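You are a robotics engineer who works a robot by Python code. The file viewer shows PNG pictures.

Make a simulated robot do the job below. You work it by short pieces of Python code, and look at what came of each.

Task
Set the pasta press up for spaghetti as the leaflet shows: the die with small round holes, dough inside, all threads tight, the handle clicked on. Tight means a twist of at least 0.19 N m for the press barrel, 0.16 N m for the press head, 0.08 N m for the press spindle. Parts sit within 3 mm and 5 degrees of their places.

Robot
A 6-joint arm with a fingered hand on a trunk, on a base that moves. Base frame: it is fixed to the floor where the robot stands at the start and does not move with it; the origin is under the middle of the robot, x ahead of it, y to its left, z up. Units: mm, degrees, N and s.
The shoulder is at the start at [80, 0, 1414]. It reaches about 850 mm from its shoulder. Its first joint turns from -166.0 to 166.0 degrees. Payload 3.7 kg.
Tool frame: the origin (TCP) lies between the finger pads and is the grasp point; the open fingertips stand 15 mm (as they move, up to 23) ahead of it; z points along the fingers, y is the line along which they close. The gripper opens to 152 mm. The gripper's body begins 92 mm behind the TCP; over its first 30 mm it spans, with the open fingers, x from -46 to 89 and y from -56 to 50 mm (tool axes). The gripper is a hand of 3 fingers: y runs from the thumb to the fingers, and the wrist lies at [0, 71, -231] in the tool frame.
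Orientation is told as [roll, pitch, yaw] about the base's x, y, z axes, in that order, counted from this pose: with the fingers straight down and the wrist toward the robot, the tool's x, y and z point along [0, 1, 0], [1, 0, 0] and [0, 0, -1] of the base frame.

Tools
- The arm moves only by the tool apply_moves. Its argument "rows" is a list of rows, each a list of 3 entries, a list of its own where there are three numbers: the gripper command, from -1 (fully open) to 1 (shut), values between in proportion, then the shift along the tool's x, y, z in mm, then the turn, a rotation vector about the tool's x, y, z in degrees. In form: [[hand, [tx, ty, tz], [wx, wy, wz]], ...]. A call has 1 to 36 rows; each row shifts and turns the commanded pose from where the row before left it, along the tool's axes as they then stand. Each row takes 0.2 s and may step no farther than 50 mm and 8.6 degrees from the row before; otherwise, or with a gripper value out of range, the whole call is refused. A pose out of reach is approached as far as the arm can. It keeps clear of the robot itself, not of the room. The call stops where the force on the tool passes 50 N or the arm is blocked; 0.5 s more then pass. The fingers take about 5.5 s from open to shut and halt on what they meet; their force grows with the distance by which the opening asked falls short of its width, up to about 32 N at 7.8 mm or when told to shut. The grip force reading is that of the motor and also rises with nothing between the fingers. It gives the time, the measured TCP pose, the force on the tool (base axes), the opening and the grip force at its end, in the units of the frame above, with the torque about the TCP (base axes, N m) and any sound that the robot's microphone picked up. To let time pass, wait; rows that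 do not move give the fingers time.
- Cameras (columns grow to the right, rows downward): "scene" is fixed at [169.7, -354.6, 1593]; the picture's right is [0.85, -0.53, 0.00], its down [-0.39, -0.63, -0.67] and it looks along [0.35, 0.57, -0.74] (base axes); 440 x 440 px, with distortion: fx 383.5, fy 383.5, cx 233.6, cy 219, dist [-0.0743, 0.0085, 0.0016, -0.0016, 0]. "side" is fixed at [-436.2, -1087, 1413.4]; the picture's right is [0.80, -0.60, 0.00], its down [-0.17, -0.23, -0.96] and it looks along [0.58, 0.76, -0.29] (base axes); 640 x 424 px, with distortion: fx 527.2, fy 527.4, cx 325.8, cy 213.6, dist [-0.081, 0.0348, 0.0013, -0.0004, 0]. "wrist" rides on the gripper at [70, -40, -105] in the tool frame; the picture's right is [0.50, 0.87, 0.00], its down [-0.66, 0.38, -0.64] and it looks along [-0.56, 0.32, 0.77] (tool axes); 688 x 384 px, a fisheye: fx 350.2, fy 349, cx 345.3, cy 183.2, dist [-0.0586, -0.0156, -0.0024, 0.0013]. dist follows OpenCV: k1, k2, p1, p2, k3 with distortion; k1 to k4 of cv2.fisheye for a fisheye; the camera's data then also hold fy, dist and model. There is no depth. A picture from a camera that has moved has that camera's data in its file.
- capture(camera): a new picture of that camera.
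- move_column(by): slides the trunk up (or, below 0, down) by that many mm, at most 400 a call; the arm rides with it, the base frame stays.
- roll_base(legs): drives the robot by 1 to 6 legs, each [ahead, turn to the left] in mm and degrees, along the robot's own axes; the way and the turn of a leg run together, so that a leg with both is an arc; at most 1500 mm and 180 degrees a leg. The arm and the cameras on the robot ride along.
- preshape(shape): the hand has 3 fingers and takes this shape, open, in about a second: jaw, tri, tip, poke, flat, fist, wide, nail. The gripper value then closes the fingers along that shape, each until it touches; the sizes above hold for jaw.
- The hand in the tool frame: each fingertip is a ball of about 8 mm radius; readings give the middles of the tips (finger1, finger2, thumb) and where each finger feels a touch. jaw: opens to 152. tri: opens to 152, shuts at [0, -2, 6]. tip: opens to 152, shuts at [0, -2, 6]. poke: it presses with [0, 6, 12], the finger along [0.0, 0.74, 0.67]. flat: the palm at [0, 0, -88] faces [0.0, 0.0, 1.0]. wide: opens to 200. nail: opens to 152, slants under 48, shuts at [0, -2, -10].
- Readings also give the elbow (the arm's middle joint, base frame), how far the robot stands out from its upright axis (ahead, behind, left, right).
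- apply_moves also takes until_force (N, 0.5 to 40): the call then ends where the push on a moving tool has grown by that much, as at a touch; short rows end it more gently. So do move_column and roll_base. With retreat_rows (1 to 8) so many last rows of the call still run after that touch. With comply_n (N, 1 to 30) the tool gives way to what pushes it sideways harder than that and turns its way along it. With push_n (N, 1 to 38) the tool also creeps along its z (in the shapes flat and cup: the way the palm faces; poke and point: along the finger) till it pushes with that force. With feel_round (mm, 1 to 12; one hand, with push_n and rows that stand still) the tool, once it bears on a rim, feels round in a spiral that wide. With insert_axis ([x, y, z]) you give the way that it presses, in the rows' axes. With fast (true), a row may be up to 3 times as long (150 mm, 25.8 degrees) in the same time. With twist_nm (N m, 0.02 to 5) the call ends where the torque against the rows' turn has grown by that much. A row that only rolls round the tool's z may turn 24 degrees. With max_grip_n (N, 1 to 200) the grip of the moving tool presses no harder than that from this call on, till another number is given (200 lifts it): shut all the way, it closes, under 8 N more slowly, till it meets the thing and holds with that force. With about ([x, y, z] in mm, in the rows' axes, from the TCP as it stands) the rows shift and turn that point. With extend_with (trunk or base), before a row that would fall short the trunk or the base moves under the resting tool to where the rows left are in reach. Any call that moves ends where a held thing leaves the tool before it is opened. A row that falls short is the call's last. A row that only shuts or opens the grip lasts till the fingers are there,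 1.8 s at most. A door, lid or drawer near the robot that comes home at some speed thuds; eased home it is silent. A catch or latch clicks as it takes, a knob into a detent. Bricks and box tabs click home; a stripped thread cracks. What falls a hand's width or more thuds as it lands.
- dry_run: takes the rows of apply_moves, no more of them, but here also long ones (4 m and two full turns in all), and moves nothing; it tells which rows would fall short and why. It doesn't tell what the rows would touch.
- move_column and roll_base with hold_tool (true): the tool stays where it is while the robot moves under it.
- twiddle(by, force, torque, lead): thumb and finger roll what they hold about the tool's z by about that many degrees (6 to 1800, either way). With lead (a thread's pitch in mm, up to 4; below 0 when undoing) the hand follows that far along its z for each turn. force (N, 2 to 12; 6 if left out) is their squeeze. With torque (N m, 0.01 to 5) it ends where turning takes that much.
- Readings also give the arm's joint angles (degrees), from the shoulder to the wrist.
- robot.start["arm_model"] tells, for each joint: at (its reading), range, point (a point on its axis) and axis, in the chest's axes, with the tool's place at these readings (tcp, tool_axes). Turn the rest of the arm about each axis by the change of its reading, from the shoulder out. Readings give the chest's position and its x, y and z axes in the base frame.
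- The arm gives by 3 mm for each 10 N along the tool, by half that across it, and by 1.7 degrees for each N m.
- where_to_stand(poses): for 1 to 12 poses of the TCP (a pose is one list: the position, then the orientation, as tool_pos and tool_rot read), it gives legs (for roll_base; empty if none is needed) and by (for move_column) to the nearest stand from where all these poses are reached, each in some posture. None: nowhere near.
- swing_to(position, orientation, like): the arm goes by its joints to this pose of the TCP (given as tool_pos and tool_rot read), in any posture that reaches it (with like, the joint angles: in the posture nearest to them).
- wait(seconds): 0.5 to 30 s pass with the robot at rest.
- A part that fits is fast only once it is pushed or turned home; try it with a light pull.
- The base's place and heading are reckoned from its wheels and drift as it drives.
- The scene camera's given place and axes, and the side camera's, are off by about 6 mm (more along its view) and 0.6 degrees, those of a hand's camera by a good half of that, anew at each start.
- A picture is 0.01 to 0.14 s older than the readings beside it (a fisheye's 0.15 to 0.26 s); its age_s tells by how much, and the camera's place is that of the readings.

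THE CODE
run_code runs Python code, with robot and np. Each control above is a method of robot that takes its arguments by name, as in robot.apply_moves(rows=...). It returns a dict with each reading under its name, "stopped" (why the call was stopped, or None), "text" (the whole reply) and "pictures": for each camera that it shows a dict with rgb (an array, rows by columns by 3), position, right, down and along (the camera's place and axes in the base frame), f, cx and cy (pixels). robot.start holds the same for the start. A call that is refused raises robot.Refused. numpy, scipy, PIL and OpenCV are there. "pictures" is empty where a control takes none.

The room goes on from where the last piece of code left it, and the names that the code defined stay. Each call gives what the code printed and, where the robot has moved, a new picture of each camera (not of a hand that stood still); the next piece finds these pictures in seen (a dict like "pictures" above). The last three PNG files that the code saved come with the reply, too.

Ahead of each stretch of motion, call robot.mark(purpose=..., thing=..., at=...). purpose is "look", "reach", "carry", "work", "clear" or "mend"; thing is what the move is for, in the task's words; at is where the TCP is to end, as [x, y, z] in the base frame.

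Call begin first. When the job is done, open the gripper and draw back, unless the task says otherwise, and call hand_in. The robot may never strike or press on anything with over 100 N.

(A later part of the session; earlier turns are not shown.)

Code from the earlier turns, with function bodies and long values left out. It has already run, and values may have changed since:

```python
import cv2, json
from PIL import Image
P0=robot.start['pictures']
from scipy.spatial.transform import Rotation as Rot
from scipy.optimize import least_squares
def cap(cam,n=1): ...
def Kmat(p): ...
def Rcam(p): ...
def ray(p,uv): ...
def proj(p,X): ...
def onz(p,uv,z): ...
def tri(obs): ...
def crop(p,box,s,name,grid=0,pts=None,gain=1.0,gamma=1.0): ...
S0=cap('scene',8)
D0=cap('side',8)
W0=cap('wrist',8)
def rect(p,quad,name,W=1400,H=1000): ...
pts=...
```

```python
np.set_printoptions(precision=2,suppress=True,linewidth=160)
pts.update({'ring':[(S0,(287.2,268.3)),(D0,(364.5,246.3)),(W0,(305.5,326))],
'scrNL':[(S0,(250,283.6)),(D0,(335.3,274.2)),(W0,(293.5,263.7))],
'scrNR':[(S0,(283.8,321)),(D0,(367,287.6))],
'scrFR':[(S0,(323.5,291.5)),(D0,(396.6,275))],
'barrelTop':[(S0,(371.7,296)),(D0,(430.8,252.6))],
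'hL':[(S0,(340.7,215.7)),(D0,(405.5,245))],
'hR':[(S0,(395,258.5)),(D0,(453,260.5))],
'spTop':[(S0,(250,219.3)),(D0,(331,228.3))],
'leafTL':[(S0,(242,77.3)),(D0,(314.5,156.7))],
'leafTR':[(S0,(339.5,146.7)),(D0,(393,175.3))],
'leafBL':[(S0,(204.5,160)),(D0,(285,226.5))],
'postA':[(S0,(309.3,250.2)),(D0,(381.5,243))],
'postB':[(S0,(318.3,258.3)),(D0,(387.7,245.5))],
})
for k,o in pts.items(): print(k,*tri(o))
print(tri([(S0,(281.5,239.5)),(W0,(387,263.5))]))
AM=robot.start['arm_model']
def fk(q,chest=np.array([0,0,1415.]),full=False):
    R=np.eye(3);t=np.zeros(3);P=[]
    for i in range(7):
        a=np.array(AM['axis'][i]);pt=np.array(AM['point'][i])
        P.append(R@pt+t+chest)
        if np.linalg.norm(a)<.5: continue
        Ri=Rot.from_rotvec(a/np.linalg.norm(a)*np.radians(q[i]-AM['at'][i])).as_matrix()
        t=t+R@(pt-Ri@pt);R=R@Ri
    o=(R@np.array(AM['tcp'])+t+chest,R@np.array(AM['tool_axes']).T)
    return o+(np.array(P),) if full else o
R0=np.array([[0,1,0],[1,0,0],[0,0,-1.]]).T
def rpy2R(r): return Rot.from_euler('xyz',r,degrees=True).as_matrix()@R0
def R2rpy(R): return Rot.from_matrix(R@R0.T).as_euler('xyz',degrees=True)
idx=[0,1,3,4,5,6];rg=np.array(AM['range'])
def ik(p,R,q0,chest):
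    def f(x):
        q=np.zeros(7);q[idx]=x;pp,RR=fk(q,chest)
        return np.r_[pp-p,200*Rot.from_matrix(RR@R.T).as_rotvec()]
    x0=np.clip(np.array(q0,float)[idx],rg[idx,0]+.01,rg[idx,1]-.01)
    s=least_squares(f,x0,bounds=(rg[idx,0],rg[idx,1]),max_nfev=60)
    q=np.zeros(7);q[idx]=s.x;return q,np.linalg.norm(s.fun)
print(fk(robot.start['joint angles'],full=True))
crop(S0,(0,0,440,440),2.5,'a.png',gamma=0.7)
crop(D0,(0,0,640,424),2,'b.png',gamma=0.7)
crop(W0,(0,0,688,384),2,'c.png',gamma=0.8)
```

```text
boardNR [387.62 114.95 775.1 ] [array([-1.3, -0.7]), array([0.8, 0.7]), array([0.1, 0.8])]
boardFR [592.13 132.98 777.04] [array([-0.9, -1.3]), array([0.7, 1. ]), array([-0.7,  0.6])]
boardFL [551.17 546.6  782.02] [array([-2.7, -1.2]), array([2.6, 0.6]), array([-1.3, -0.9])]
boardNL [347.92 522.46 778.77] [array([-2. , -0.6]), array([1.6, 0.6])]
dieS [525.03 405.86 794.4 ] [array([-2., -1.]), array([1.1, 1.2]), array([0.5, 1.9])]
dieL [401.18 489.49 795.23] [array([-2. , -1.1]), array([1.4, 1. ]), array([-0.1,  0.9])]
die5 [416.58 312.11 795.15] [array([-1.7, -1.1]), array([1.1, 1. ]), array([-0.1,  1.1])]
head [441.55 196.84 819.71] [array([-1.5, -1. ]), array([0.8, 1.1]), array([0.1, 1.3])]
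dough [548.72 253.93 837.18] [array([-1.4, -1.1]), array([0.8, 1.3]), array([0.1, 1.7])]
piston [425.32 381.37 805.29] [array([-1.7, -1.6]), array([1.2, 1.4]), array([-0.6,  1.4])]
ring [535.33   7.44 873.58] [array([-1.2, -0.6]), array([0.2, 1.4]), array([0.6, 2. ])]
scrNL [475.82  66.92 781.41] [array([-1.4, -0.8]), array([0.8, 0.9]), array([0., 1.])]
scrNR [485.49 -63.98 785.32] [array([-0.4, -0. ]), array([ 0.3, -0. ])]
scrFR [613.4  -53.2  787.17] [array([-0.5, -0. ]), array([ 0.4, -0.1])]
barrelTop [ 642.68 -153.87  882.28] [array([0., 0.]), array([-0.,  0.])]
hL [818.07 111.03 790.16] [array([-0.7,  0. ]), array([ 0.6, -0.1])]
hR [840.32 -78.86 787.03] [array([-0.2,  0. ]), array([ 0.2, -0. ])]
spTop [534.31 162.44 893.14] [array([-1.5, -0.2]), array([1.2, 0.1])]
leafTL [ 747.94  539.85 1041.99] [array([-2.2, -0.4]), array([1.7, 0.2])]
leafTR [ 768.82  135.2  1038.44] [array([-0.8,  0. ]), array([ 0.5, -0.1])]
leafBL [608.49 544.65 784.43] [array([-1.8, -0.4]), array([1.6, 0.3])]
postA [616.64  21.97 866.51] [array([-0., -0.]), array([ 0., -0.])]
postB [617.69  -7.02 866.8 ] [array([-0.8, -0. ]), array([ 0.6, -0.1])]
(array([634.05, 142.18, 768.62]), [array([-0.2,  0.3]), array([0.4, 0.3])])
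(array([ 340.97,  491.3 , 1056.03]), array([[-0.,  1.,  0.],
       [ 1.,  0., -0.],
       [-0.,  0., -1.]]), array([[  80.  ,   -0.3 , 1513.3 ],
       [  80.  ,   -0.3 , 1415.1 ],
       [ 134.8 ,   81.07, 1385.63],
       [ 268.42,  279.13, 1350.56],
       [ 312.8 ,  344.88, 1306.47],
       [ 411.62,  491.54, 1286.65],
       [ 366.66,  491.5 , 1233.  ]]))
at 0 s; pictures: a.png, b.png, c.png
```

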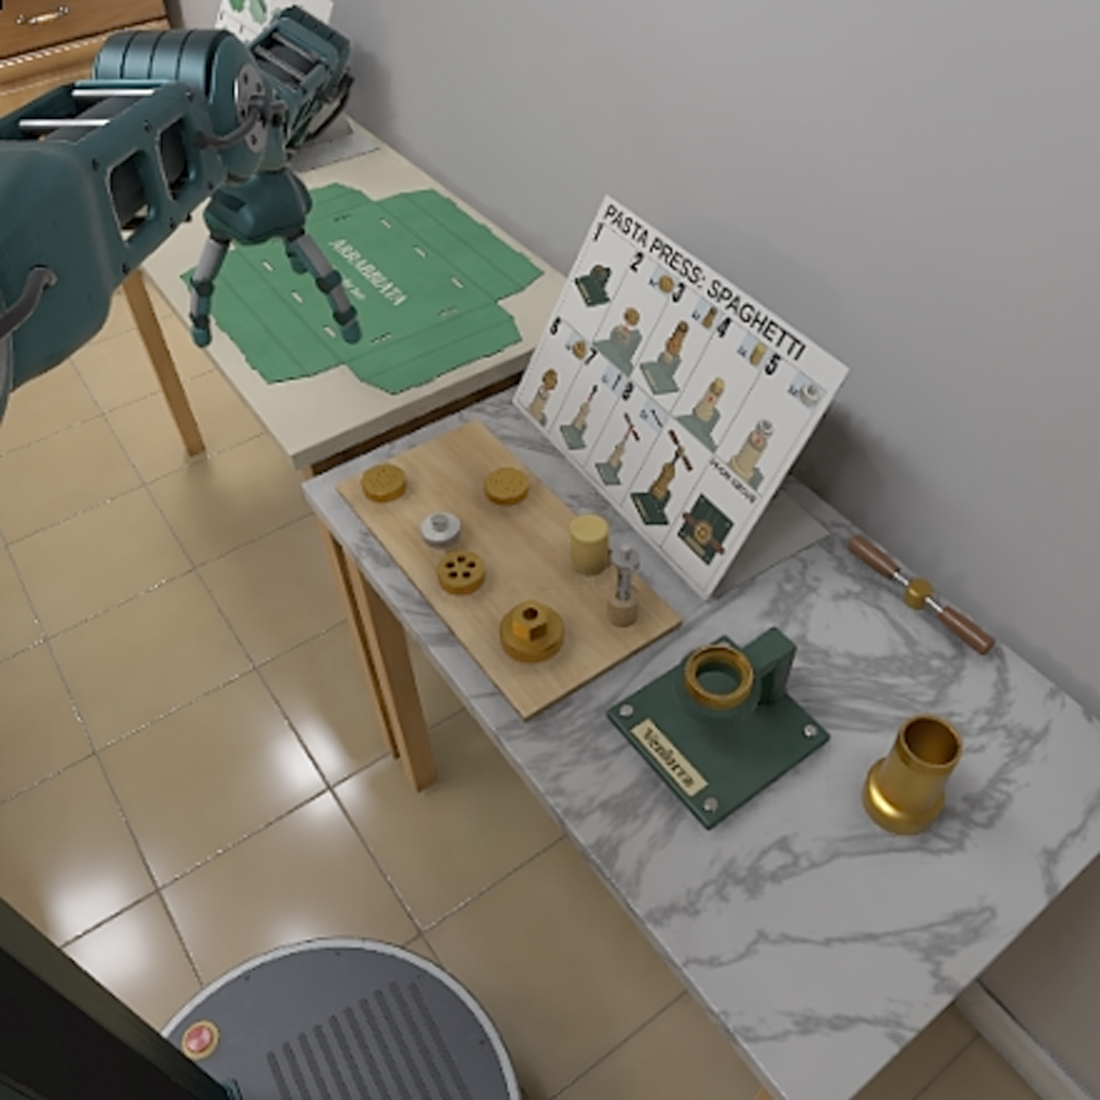

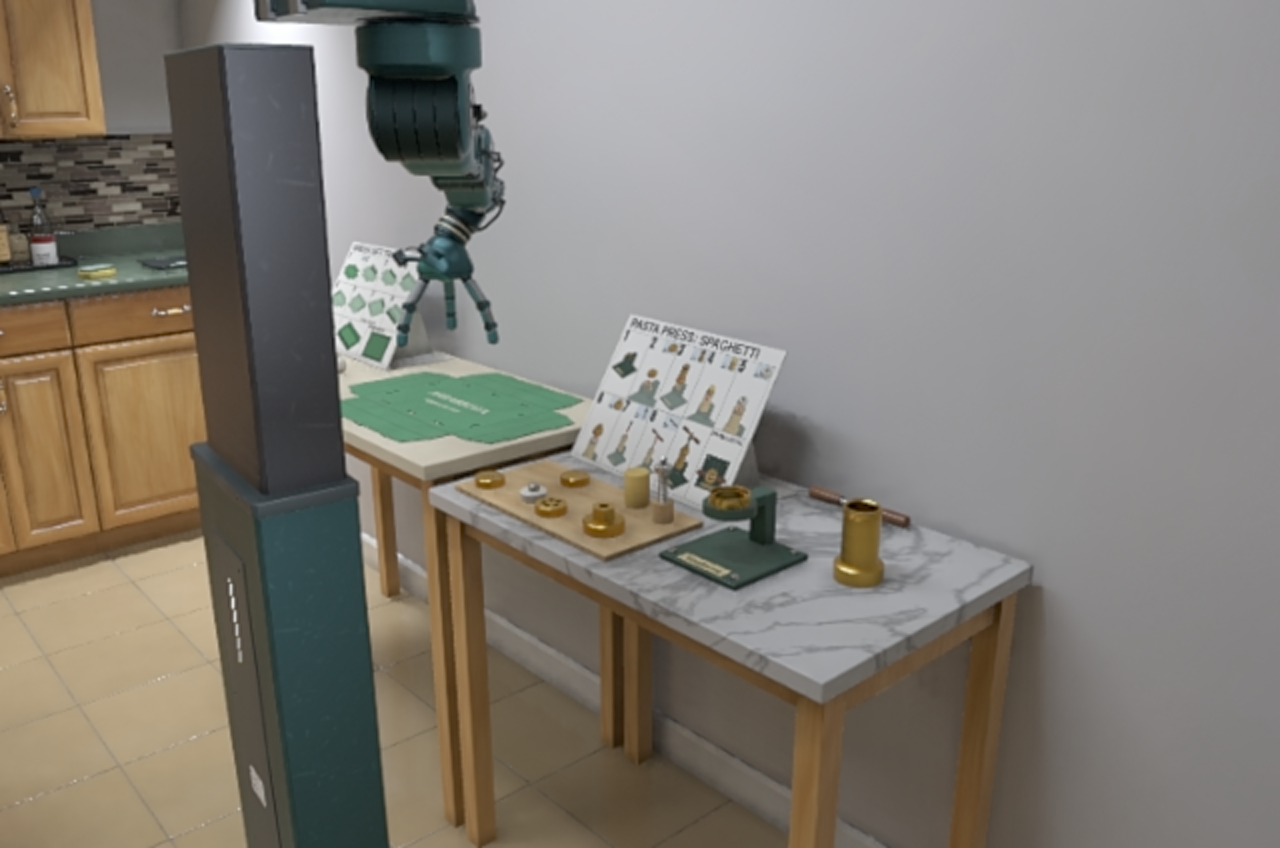

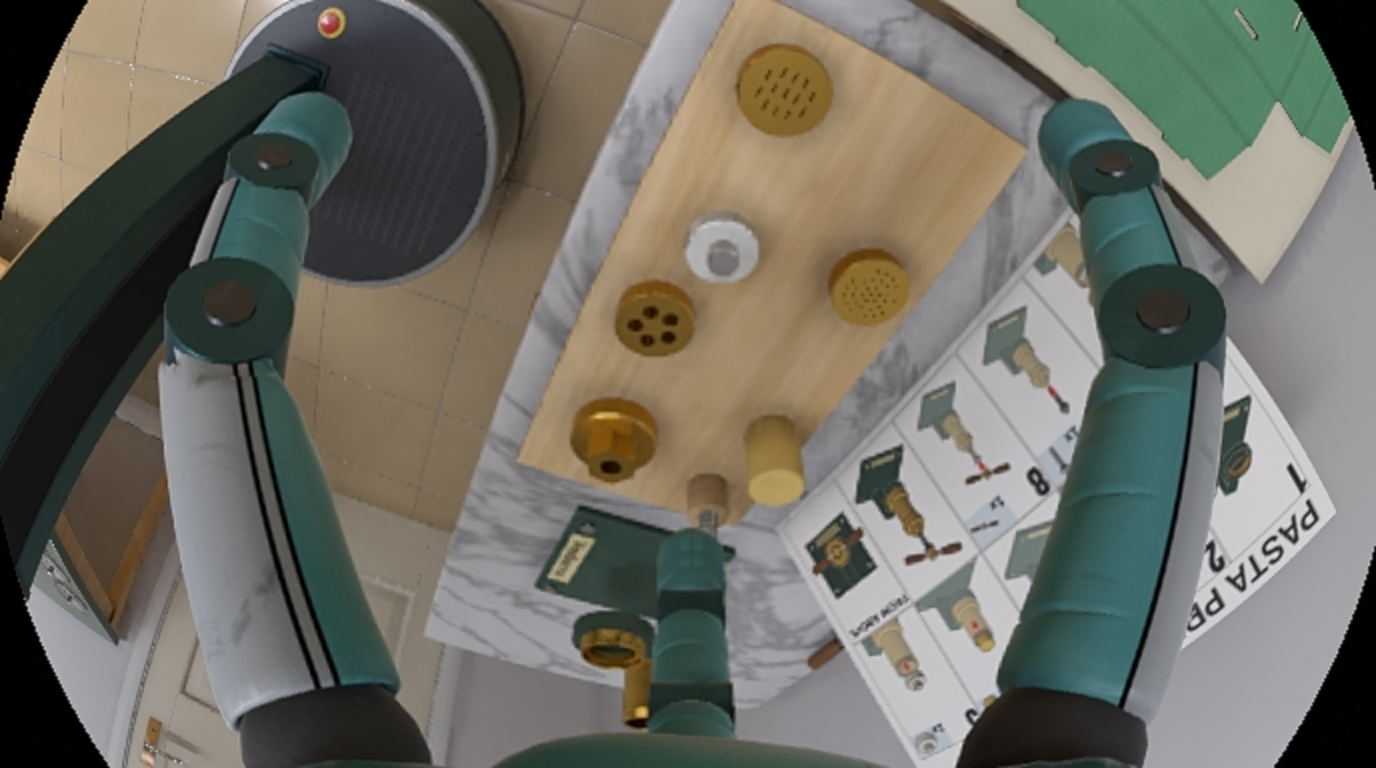

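```python
for n,(p,uv) in {'tabNL':(S0,(121.5,194)),'tabFR_side':(D0,(516,282.5)),'tabNR':(D0,(411,341.5)),'tabNL2':(D0,(215,244.5)),'back1':(S0,(404,259.5)),'back2':(S0,(337,206))}.items(): print(n,onz(p,uv,772))
print('legNL',onz(S0,(168,316),0), onz(D0,(238,424),0))
q0=np.array(robot.start['joint angles'])
T={'die':(525,406,792),'ring':(535,7,885),'barrel':(643,-154,865),'barrelOn':(535,7,955),'dough':(549,254,830),'piston':(425,381,805),'head':(441,197,815),'spin':(534,162,885),'top':(535,7,1110),'handle':(829,16,800)}
def yawrange(p,chest):
    p=np.array(p,float);out=[]
    az=np.degrees(np.arctan2(p[1]-chest[1],p[0]-chest[0]-80))
    best=None
    for q6 in (-120,-60,0,60,120):
        for q4 in (-40,0,40):
            q,e=ik(p,rpy2R([0,0,az+90]),[-az,30,0,50,q4,-70,q6],chest)
            if e<1 and q[5]<0: best=q;break
        if best is not None: break
    if best is None: return None
    res=[]
    for s in (-1,1):
        q=best.copy();y=az+90
        while abs(y-az-90)<360:
            qn,e=ik(p,rpy2R([0,0,y+s*10]),q,chest)
            if e>1 or np.abs(qn-q).max()>35: break
            q=qn;y+=s*10
        res.append((round(y),q.round(0)))
    return res
for ch in ([280,0,1415.],[280,0,1320.]):
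    print(ch)
    for k,p in T.items(): print(k,yawrange(p,np.array(ch)))
print(robot.where_to_stand(poses=[list(T['die'])+[0,0,90],list(T['ring'])+[0,0,0],list(T['barrel'])+[0,0,90],list(T['top'])+[0,0,90],list(T['handle'])+[0,0,125]]))
```

```text
tabNL [322.79 545.92 772.  ]
tabFR_side [ 881.15 -287.02  772.  ]
tabNR [ 385.94 -333.06  772.  ]
tabNL2 [313.66 559.89 772.  ]
back1 [871.79 -89.56 772.  ]
back2 [852.26 155.96 772.  ]
legNL [358.94 517.66   0.  ] [349.44 538.88   0.  ]
[280, 0, 1415.0]
die [(148, array([-77.,  37.,   0.,  29., -38., -83., -60.])), (238, array([ -70.,   14.,    0.,   69.,  -11.,  -44., -163.]))]
ring None
barrel [(51, array([  17.,    7.,    0.,   94.,  -40., -112.,  -80.])), (141, array([  26.,   -8.,    0.,  110.,   -9.,  -64., -166.]))]
barrelOn None
dough [(123, array([ -64.,    8.,    0.,   85.,  -36., -112.,  -67.])), (223, array([ -56.,   -9.,    0.,  104.,  -10.,  -56., -165.]))]
piston [(-90, array([-78.,   4.,   0.,  85.,  10., -50., 164.])), (250, array([ -83.,    4.,    0.,   85.,  -10.,  -50., -164.]))]
head [(138, array([ -83.,   -9.,    0.,  100.,  -35., -114.,  -62.])), (238, array([ -73.,  -26.,    0.,  113.,  -13.,  -49., -160.]))]
spin [(133, array([ -60.,   -8.,    0.,  115.,  -42., -114.,  -89.])), (213, array([ -47.,  -22.,    0.,  126.,  -10.,  -66., -165.]))]
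top None
handle None
[280, 0, 1320.0]
die [(128, array([ -75.,   33.,    0.,   58.,  -34., -114.,  -60.])), (238, array([ -70.,   12.,    0.,   92.,   -8.,  -65., -167.]))]
ring None
barrel None
barrelOn None
dough None
piston [(160, array([ -90.,   19.,    0.,   85.,  -41., -113.,  -84.])), (250, array([ -83.,    4.,    0.,  105.,   -8.,  -70., -168.]))]
head None
spin None
top None
handle [(32, array([  -6.,   52.,    0.,   22.,  -18., -110.,  -27.])), (172, array([  -4.,   18.,    0.,   85.,   -8.,  -64., -167.]))]
{'stopped': None, 'text': 'legs: None\nby: None', 'legs': None, 'by': None, 'pictures': {}}
at 0 s; pictures: scene, wrist, side
```

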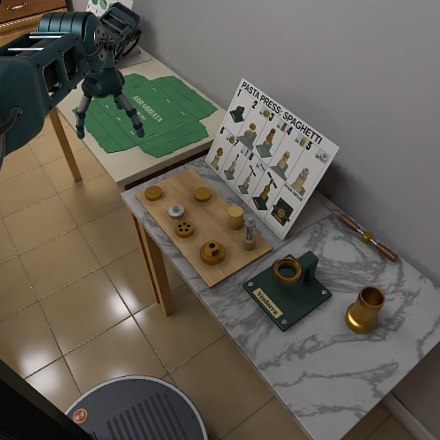

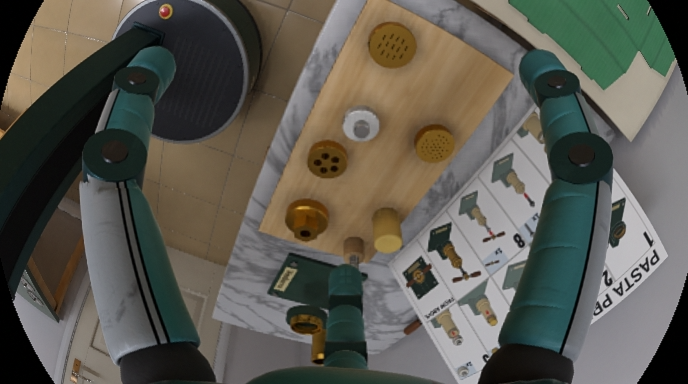

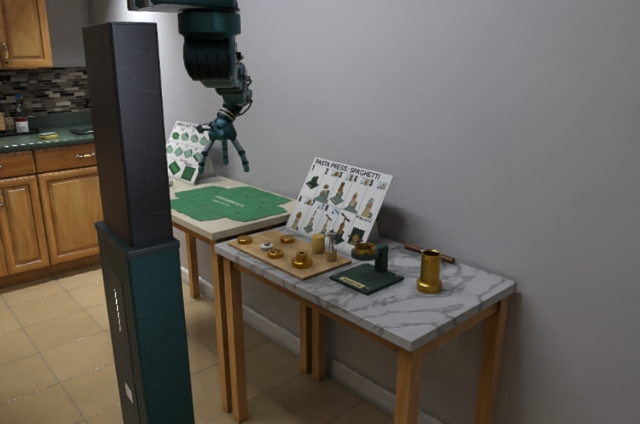

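```python
def ik0(p,R,chest):
    p=np.array(p,float);w=p+R@np.array([0,71,-231.])
    az=np.degrees(np.arctan2(w[1]-chest[1],w[0]-chest[0]-80));psi=np.degrees(np.arctan2(R[1,1],R[0,1]))
    ph=(psi-az+180)%360-180
    return ik(p,R,[-az,30,0,50,-35*np.sin(np.radians(ph)),-80,-ph],chest)
def feas(p,chest):
    s=''
    for y in range(-180,181,15):
        q,e=ik0(p,rpy2R([0,0,y]),chest); s+=('#' if e<1 else '.')+('|' if y in(-105,-15,75) else '')
    return s
import time;t0=time.time()
for ch in ([0,0,1415.],[0,0,1250.],[120,0,1480.],[120,0,1415.],[120,0,1300.],[120,0,1200.]):
    print(ch)
    for k,p in T.items(): print('%9s'%k,feas(p,np.array(ch)))
print(time.time()-t0)
crop(D0,(160,250,520,424),4,'a.png',20,gamma=0.6)
crop(S0,(340,340,440,440),8,'b.png',10,gamma=0.6)
```

```text
[0, 0, 1415.0]
      die ......|......|......|.......
     ring .#####|######|######|######.
   barrel #.....|......|......|....#.#
 barrelOn .#####|#.....|......|######.
    dough ##.###|......|......|.....##
   piston ###.##|#.....|......|......#
     head ##.###|######|######|#######
     spin #.####|####..|.....#|#######
      top .###..|......|......|...###.
   handle ......|......|......|.......
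[0, 0, 1250.0]
      die ###.##|#.....|......|......#
     ring .#####|......|......|.#####.
   barrel ######|......|.....#|#####.#
 barrelOn .###..|......|......|...###.
    dough ##.###|#####.|......|#######
   piston ###.##|######|#.....|#######
     head ##.###|##....|......|...####
     spin #.####|#.....|......|..#####
      top ......|......|......|.......
   handle ......|......|......|.......
[120, 0, 1480.0]
      die ......|......|......|.......
     ring .#####|###...|....##|######.
   barrel #####.|......|.....#|#####.#
 barrelOn .#####|#.....|......|######.
    dough ######|###...|......|...####
   piston ####.#|###...|......|......#
     head ######|######|######|#######
     spin ##.###|#####.|.....#|#######
      top .###..|......|......|...###.
   handle ......|......|......|.......
[120, 0, 1415.0]
      die ..####|......|......|.......
     ring .#####|#.....|......|######.
   barrel ######|##....|..####|#####.#
 barrelOn .#####|......|......|.#####.
    dough ######|######|#....#|#######
   piston ####.#|######|......|...####
     head ######|#####.|......|.######
     spin ##.###|###...|......|.######
      top ......|......|......|.......
   handle ......|......|......|.......
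[120, 0, 1300.0]
      die ######|#####.|......|...####
     ring .####.|......|......|..####.
   barrel ######|......|.....#|#####.#
 barrelOn .##...|......|......|....##.
    dough ##.###|####..|......|..#####
   piston ####.#|######|......|...####
     head ###.##|###...|......|...####
     spin ##.###|#.....|......|...####
      top ......|......|......|.......
   handle ......|......|......|.......
[120, 0, 1200.0]
      die ###.##|#####.|......|...####
     ring ......|......|......|.......
   barrel ####..|......|......|#####.#
 barrelOn ......|......|......|.......
    dough ##..##|##....|......|....###
   piston ####.#|####..|......|.....##
     head ##..##|#.....|......|.....##
     spin ......|......|......|.......
      top ......|......|......|.......
   handle .###..|......|......|...###.
55.941126585006714
at 0 s; pictures: a.png, b.png
```

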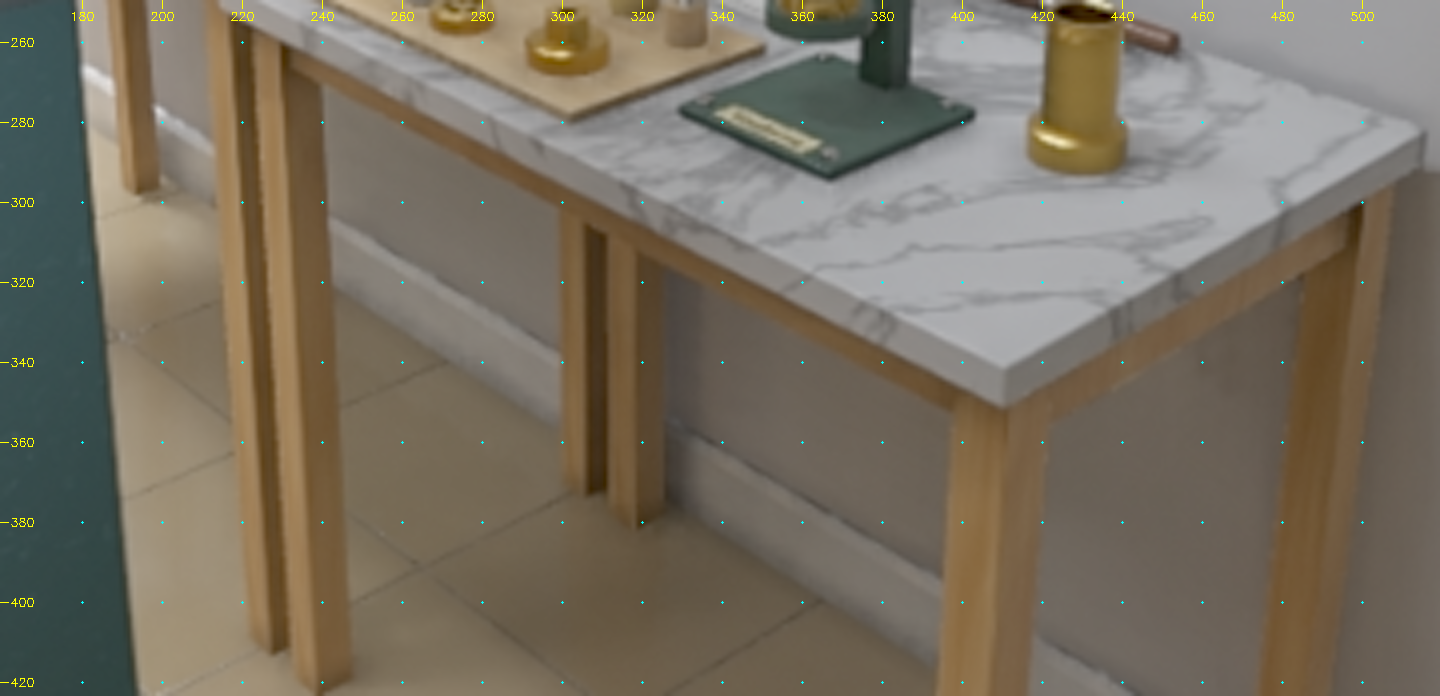

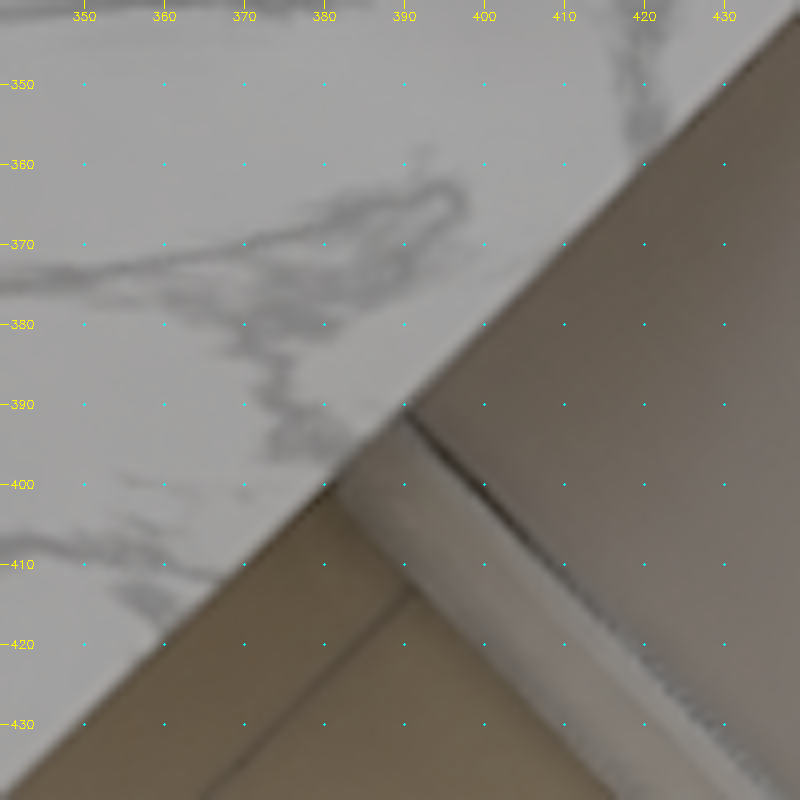

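```python
for uv in [(262,337),(300,358),(330,381),(400,421)]: print(onz(D0,uv,0))
for uv in [(381,400),(417,439)]: print(onz(S0,uv,0))
ST=dict(robot.start);LOG=[];G=-1.0
def show(r,full=False):
    if full: print(r['text']);return
    print({k:r[k] for k in r if k not in('text','pictures','elbow','stands out','chest axes','shape','robot x, y, heading','chest position')})
def upd(r,v=True):
    global ST
    ST=r;LOG.append({k:v_ for k,v_ in r.items() if k!='pictures'})
    if v: show(r)
    return r
def pose(): return np.array(ST['tool_pos'],float),rpy2R(ST['tool_rot'])
def gv(gap): return float(np.clip(1-2*gap/152.,-1,1))
def Ry(y): return rpy2R([0,0,y])
def mkrows(way,g=None,step=40,ang=7.5,start=None,smooth=0):
    # way: list of (pos,R[,step])
    p,R=pose() if start is None else start
    g=G if g is None else g
    Ps=[p];Rs=[R]
    for w in way:
        p1=np.array(w[0],float);R1=w[1] if w[1] is not None else Rs[-1];s=w[2] if len(w)>2 else step
        p0=Ps[-1];R0_=Rs[-1];rv=Rot.from_matrix(R0_.T@R1).as_rotvec()
        n=max(1,int(np.ceil(max(np.linalg.norm(p1-p0)/s,np.degrees(np.linalg.norm(rv))/ang))))
        for i in range(1,n+1): Ps.append(p0+(p1-p0)*i/n);Rs.append(R0_@Rot.from_rotvec(rv*i/n).as_matrix())
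    Ps=np.array(Ps)
    for _ in range(smooth): Ps[1:-1]=.25*Ps[:-2]+.5*Ps[1:-1]+.25*Ps[2:]
    return [[float(g),(Rs[i].T@(Ps[i+1]-Ps[i])).tolist(),np.degrees(Rot.from_matrix(Rs[i].T@Rs[i+1]).as_rotvec()).tolist()] for i in range(len(Ps)-1)]
def run(rows,v=True,**kw):
    global G
    r=robot.apply_moves(rows=rows,**kw);G=rows[-1][0];return upd(r,v)
def still(n,g=None): return [[float(G if g is None else g),[0,0,0],[0,0,0]] for _ in range(n)]
VIEWS={}
W0['tool']=(np.array(robot.start['tool_pos']),rpy2R(robot.start['tool_rot']));VIEWS['W0']=W0
def look(name,n=4):
    p=cap('wrist',n);p['tool']=pose();VIEWS[name]=p;return p
robot.mark(purpose='reach',thing='die with small round holes',at=[525,406,802])
upd(robot.preshape(shape='tip'))
r=upd(robot.roll_base(legs=[[120,0]]),False);show(r,True)
rows=mkrows([((522,406,900),Ry(-110))],g=gv(85),step=25)
print(len(rows),robot.dry_run(rows=rows+[[gv(85),[0,0,100],[0,0,0]]])['text'])
```

```text
[ 782.86 1082.02    0.  ]
[828.22 794.2    0.  ]
[828.14 552.48   0.  ]
[884.37 157.95   0.  ]
[ 916.39 -273.15    0.  ]
[ 928.54 -454.44    0.  ]
{'stopped': None, 'clock': 0.9, 'tool_pos': [342.5, 492.2, 1055.8], 'tool_rot': [0.0, 0.0, 0.0], 'ft_force': [-1.0, -0.3, 0.7], 'ft_torque': [-0.02, 0.03, -0.01], 'finger_gap': 151.8, 'finger_force': 0.1, 'fingertips': [[73.5, 42.4, 5.6], [-73.5, 42.4, 5.9], [-0.2, -84.5, 6.1]], 'joint angles': [-56.0, 73.3, 0.0, 10.3, 33.6, -105.8, 58.9], 'trunk travel left (down, up)': [-774.0, 66.0]}
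clock: 2.3
tool_pos: [451.5, 494.1, 1056.8]
tool_rot: [0.0, -0.4, 0.6]
ft_force: [-1.0, -0.4, 0.2]
ft_torque: [0.03, -0.03, -0.03]
finger_gap: 151.8
finger_force: 0.0
shape: tip
fingertips: [[73.5, 42.4, 5.6], [-73.5, 42.4, 5.9], [-0.2, -84.5, 6.1]]
joint angles: [-56.0, 73.3, 0.0, 10.3, 33.6, -105.8, 58.9]
elbow: [384.5, 283.3, 1349.3]
trunk travel left (down, up): [-774.0, 66.0]
robot x, y, heading: [115.8, 2.0, 0.6]
stands out: [468.0, 268.0, 588.0, 304.0]
chest position: [113.3, -0.1, 1413.2]
chest axes: [[1.0, 0.0081, 0.0038], [-0.0081, 1.0, -0.0001], [-0.0038, 0.0, 1.0]]
15 every row is in reach
fingertips at the last pose, as now bent (base frame): [[578.0, 342.0, 791.0], [441.0, 392.0, 792.0], [553.0, 486.0, 792.0]]
at 2 s; pictures: scene, wrist, side
```

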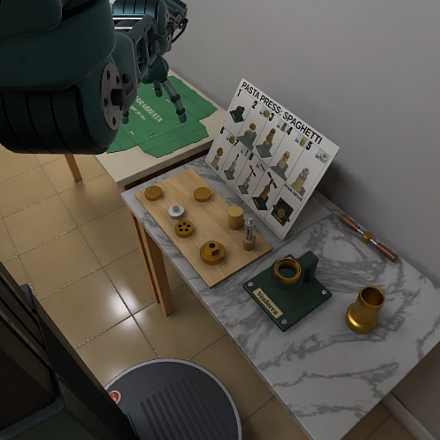

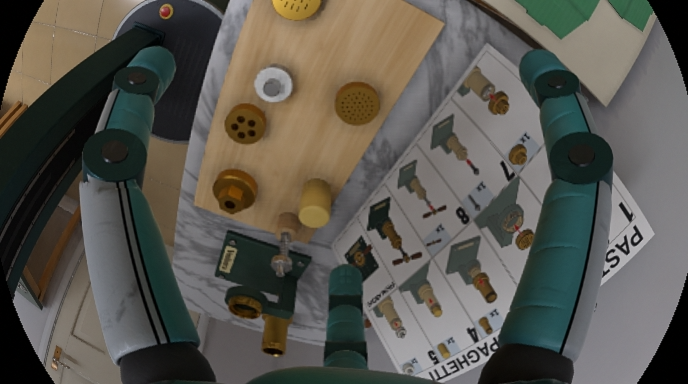

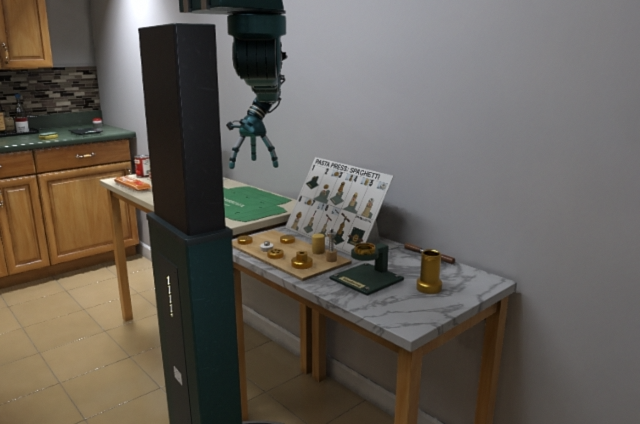

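```python
W1=look('W1',6)
def he(p):
    t,R=p['tool'];return R.T@(np.array(p['position'])-t),R.T@Rcam(p)
print(he(W0));print(he(W1));print(seen['wrist']['position'],W1['position'])
def view(p,center,size,name=None,up=(0,0,1),N=900,pts=None,gain=1.0,gamma=0.8):
    # undistorted virtual pinhole view aimed at a 3D point; size = width in mm at that point
    c=np.array(center,float);d=c-np.array(p['position']);d/=np.linalg.norm(d)
    r=np.cross(d,up);r/=np.linalg.norm(r);dn=np.cross(d,r)
    return plane(p,c,r,dn,size,size,name,N,pts,gain,gamma)
def plane(p,c,r,dn,w,h,name=None,N=900,pts=None,gain=1.0,gamma=0.8):
    c=np.array(c,float);r=np.array(r,float);dn=np.array(dn,float)
    M=int(N*h/w);s=w/N
    u,v=np.meshgrid((np.arange(N)-N/2)*s,(np.arange(M)-M/2)*s)
    X=c+u.reshape(-1,1)*r+v.reshape(-1,1)*dn
    uv=proj(p,X).astype(np.float32).reshape(M,N,2)
    o=cv2.remap(np.asarray(p['rgb'],np.float32),uv[...,0],uv[...,1],cv2.INTER_CUBIC)
    o=np.ascontiguousarray((255*(np.clip(o*gain,0,255)/255)**gamma).astype(np.uint8))
    if pts is not None:
        n=np.cross(r,dn);O=np.array(p['position']);D=np.array(pts).reshape(-1,3)-O;Y=O+D*(((c-O)@n)/(D@n))[:,None]-c
        for a,b in zip(Y@r/s+N/2,Y@dn/s+M/2): cv2.circle(o,(int(round(a)),int(round(b))),1,(255,0,255),-1)
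    if name: Image.fromarray(o).save(name)
    return o
TL,TR,BL=np.array([745,545,1040.]),np.array([775,140,1036.]),np.array([606,545,775.])
r_=(TR-TL)/np.linalg.norm(TR-TL);d_=(BL-TL)/np.linalg.norm(BL-TL)
plane(W1,(TR+BL)/2,r_,d_,440,330,'a.png',1500,gain=1.15,gamma=1)
view(W1,(540,100,830),300,'b.png')
```

```text
(array([  70.9,  -42.8, -105.8]), array([[ 0.5 , -0.66, -0.56],
       [ 0.87,  0.38,  0.32],
       [-0.  , -0.65,  0.76]]))
(array([  72.12,  -39.41, -105.78]), array([[ 0.5 , -0.66, -0.56],
       [ 0.87,  0.38,  0.32],
       [ 0.  , -0.64,  0.77]]))
[ 410.6  565.8 1162.3] [ 410.6  565.8 1162.3]
at 2 s; pictures: a.png, b.png
```

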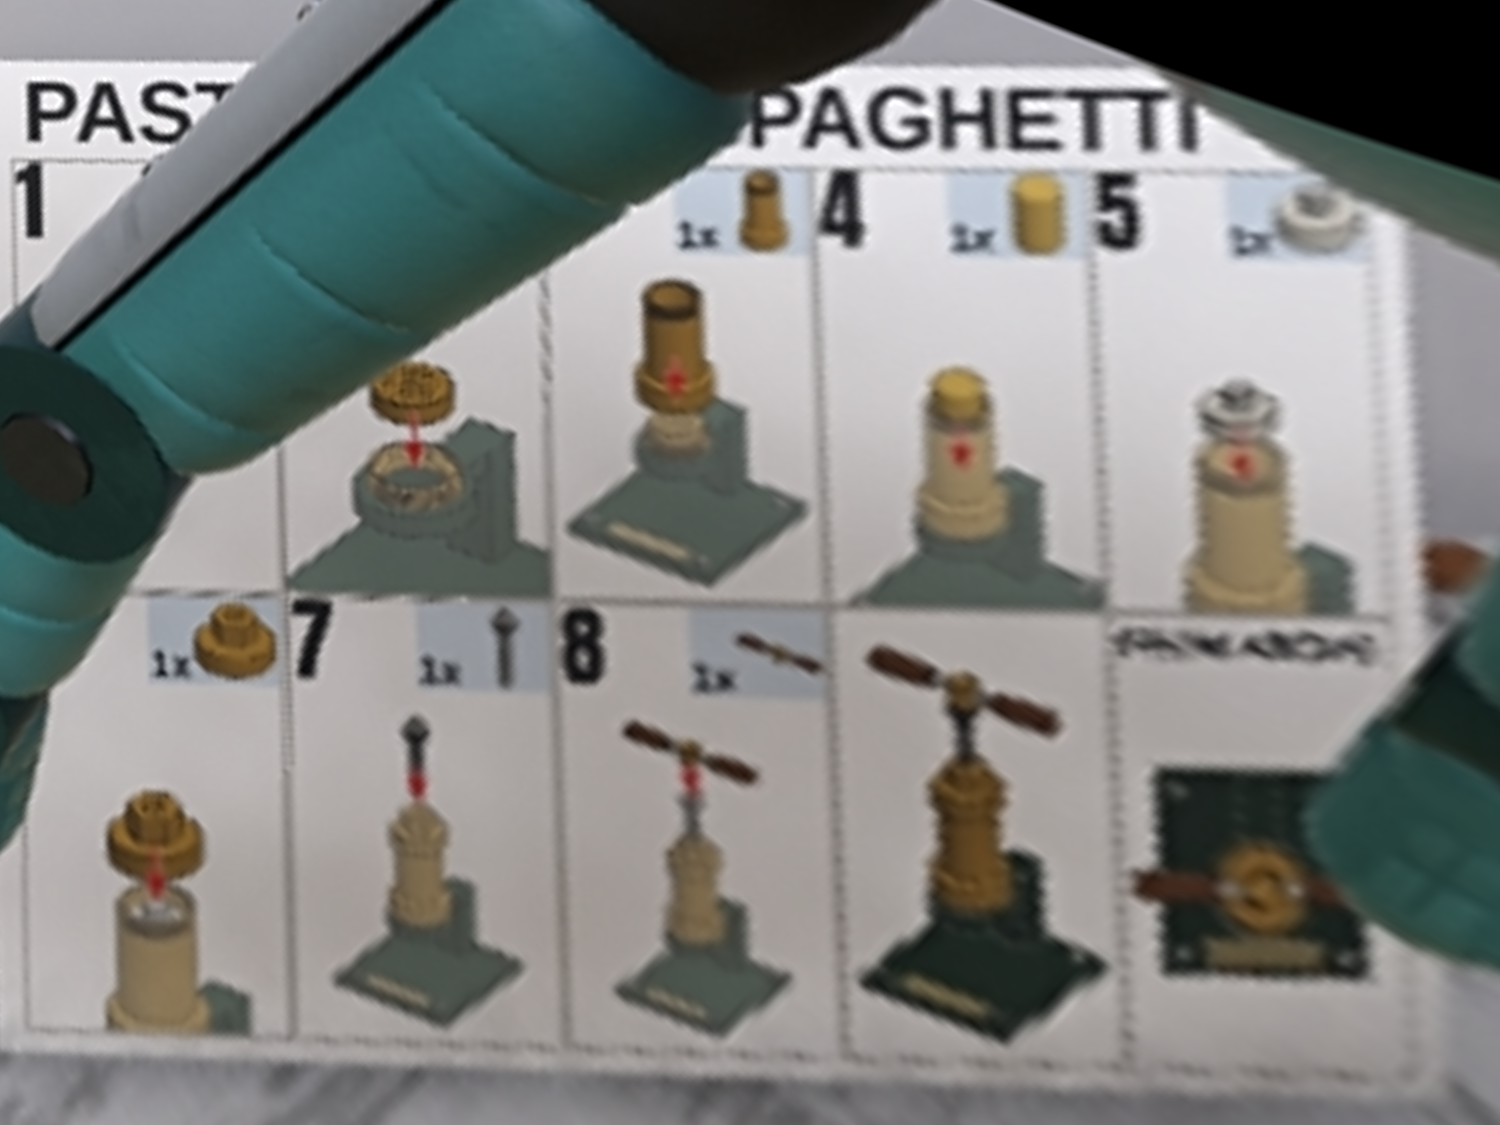

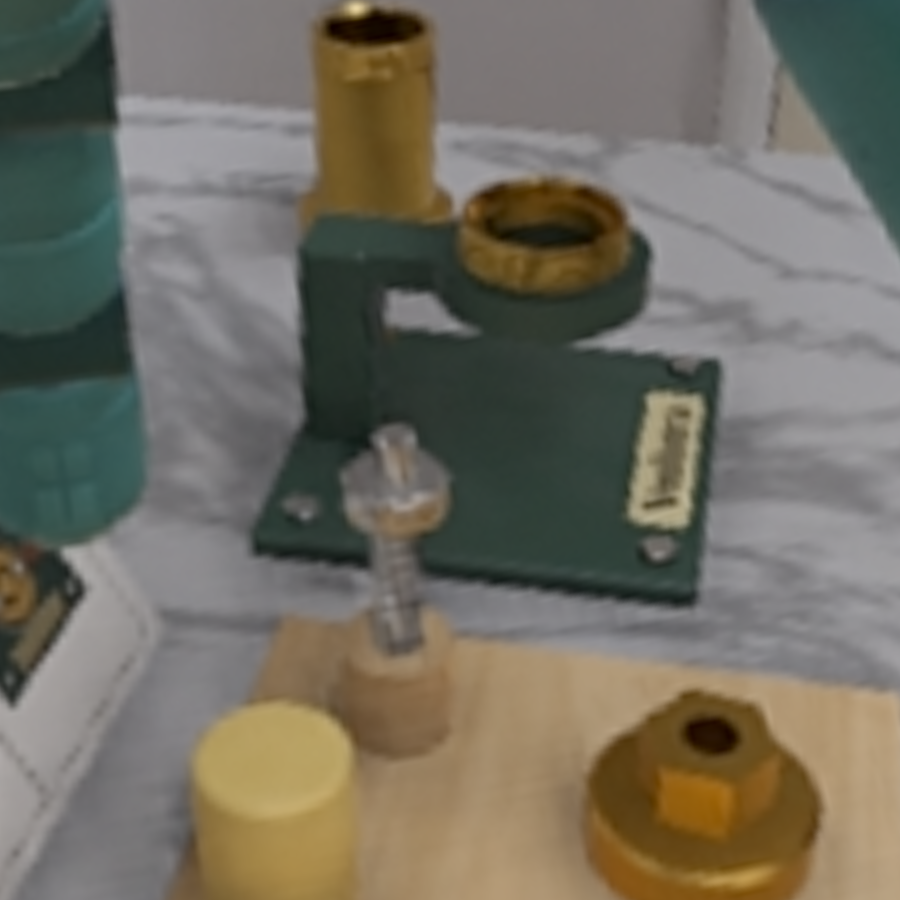

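```python
r=upd(robot.wait(seconds=0.5),False);show(r,True)
W1=look('W1',4);print(he(W1),W1['position'])
rows=mkrows([((520,408,910),Ry(-110))],g=gv(85),step=25)
r=run(rows,False);show(r,True)
W2=look('W2');print(he(W2),W2['position'])
crop(W2,(0,0,688,384),2,'a.png',gamma=0.8)
```

```text
clock: 2.8
tool_pos: [455.0, 495.0, 1054.5]
tool_rot: [0.0, -0.1, 0.4]
ft_force: [0.5, 0.4, 0.6]
mean force: [0.14, 0.34, 0.11]
ft_torque: [0.02, 0.0, -0.01]
finger_gap: 151.8
finger_force: 0.1
shape: tip
fingertips: [[73.5, 42.4, 5.6], [-73.5, 42.4, 5.9], [-0.2, -84.5, 6.1]]
joint angles: [-56.0, 73.3, 0.0, 10.3, 33.6, -105.8, 58.9]
elbow: [384.5, 283.3, 1349.3]
trunk travel left (down, up): [-774.0, 66.0]
robot x, y, heading: [116.0, 2.0, 0.5]
stands out: [472.0, 268.0, 588.0, 304.0]
chest position: [116.5, 1.0, 1414.6]
chest axes: [[1.0, 0.0075, 0.0009], [-0.0075, 1.0, -0.0002], [-0.0009, 0.0002, 1.0]]
(array([  70.39,  -40.42, -106.97]), array([[ 0.5 , -0.66, -0.56],
       [ 0.87,  0.38,  0.32],
       [ 0.  , -0.64,  0.76]])) [ 413.9  565.1 1161.4]
clock: 6.3
tool_pos: [520.5, 407.9, 910.3]
tool_rot: [-0.4, -0.1, -110.2]
ft_force: [-0.5, -0.5, -0.7]
ft_torque: [0.02, 0.0, 0.01]
finger_gap: 85.0
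finger_force: 0.1
shape: tip
fingertips: [[44.3, 25.2, 6.3], [-43.7, 24.7, 5.9], [-0.8, -51.0, 7.4]]
joint angles: [-48.2, 27.5, 0.0, 73.1, 15.4, -63.6, 156.7]
elbow: [320.0, 145.0, 1126.4]
joints allow a turn about the tool's z of: [10.0, -90.0]
trunk travel left (down, up): [-774.0, 66.0]
robot x, y, heading: [116.0, 2.0, 0.5]
stands out: [513.0, 268.0, 485.0, 304.0]
chest position: [119.4, 0.4, 1413.7]
chest axes: [[1.0, 0.0076, -0.0001], [-0.0076, 1.0, -0.0001], [0.0001, 0.0001, 1.0]]
(array([  68.99,  -39.96, -105.65]), array([[ 0.5 , -0.66, -0.56],
       [ 0.86,  0.39,  0.32],
       [ 0.  , -0.65,  0.76]])) [ 599.8  421.5 1015.4]
at 6 s; pictures: scene, wrist, side, a.png
```

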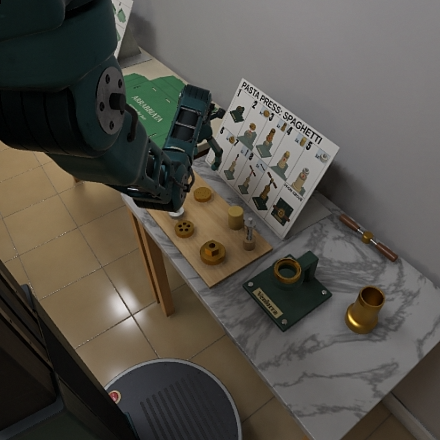

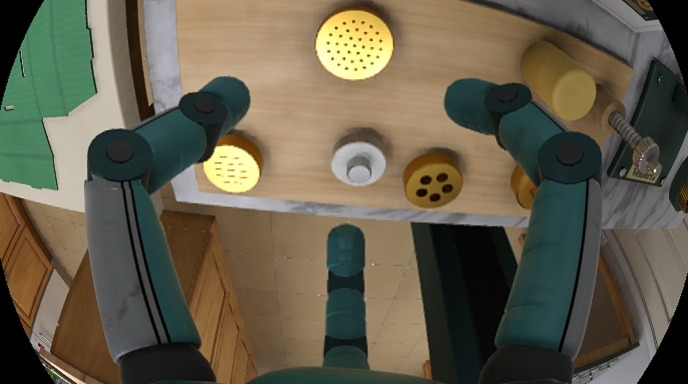

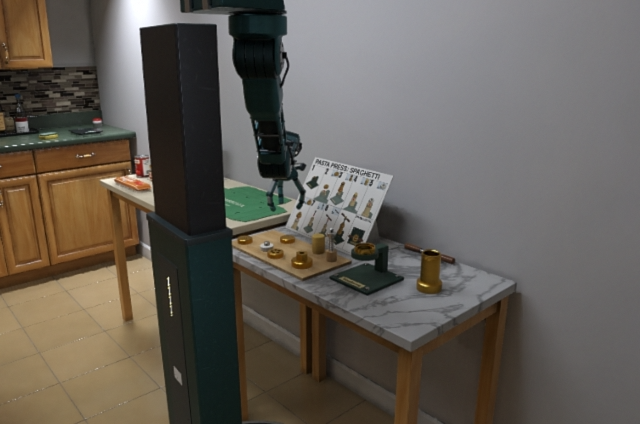

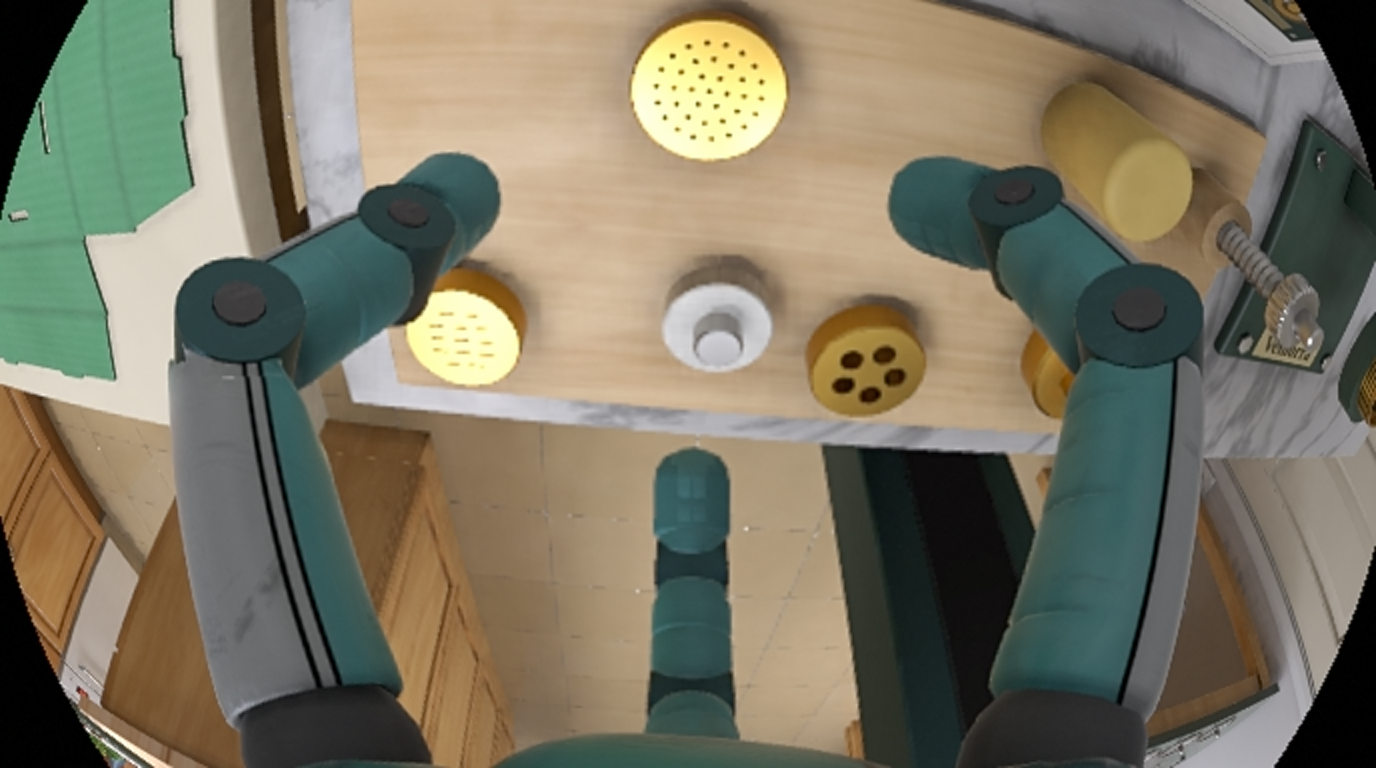

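```python
from scipy.ndimage import map_coordinates,gaussian_filter1d
def circ(c,r,n=90,a0=0,a1=360):
    a=np.radians(np.linspace(a0,a1,n,endpoint=False));return np.array(c,float)+r*np.c_[np.cos(a),np.sin(a),0*a]
def top(p,c,size,name=None,N=500,pts=None,**k):
    o=plane(p,c,(0,-1,0),(-1,0,0),size,size,None,N,pts,**k)
    cv2.drawMarker(o,(N//2,N//2),(255,0,0),0,10,1)
    if name: Image.fromarray(o).save(name)
    return o
def save(ims,name,cols=None):
    cols=cols or len(ims)
    while len(ims)%cols: ims=ims+[ims[0]*0]
    Image.fromarray(np.vstack([np.hstack(ims[i:i+cols]) for i in range(0,len(ims),cols)])).save(name)
save([top(p,c,80) for c in[(525,406,794),(416.6,312,794)] for p in(W0,W1,W2)],'a.png',3)
save([top(p,(500,300,778),520,N=640) for p in(W0,W1,W2)],'b.png',3)
```

```text
at 6 s; pictures: a.png, b.png
```

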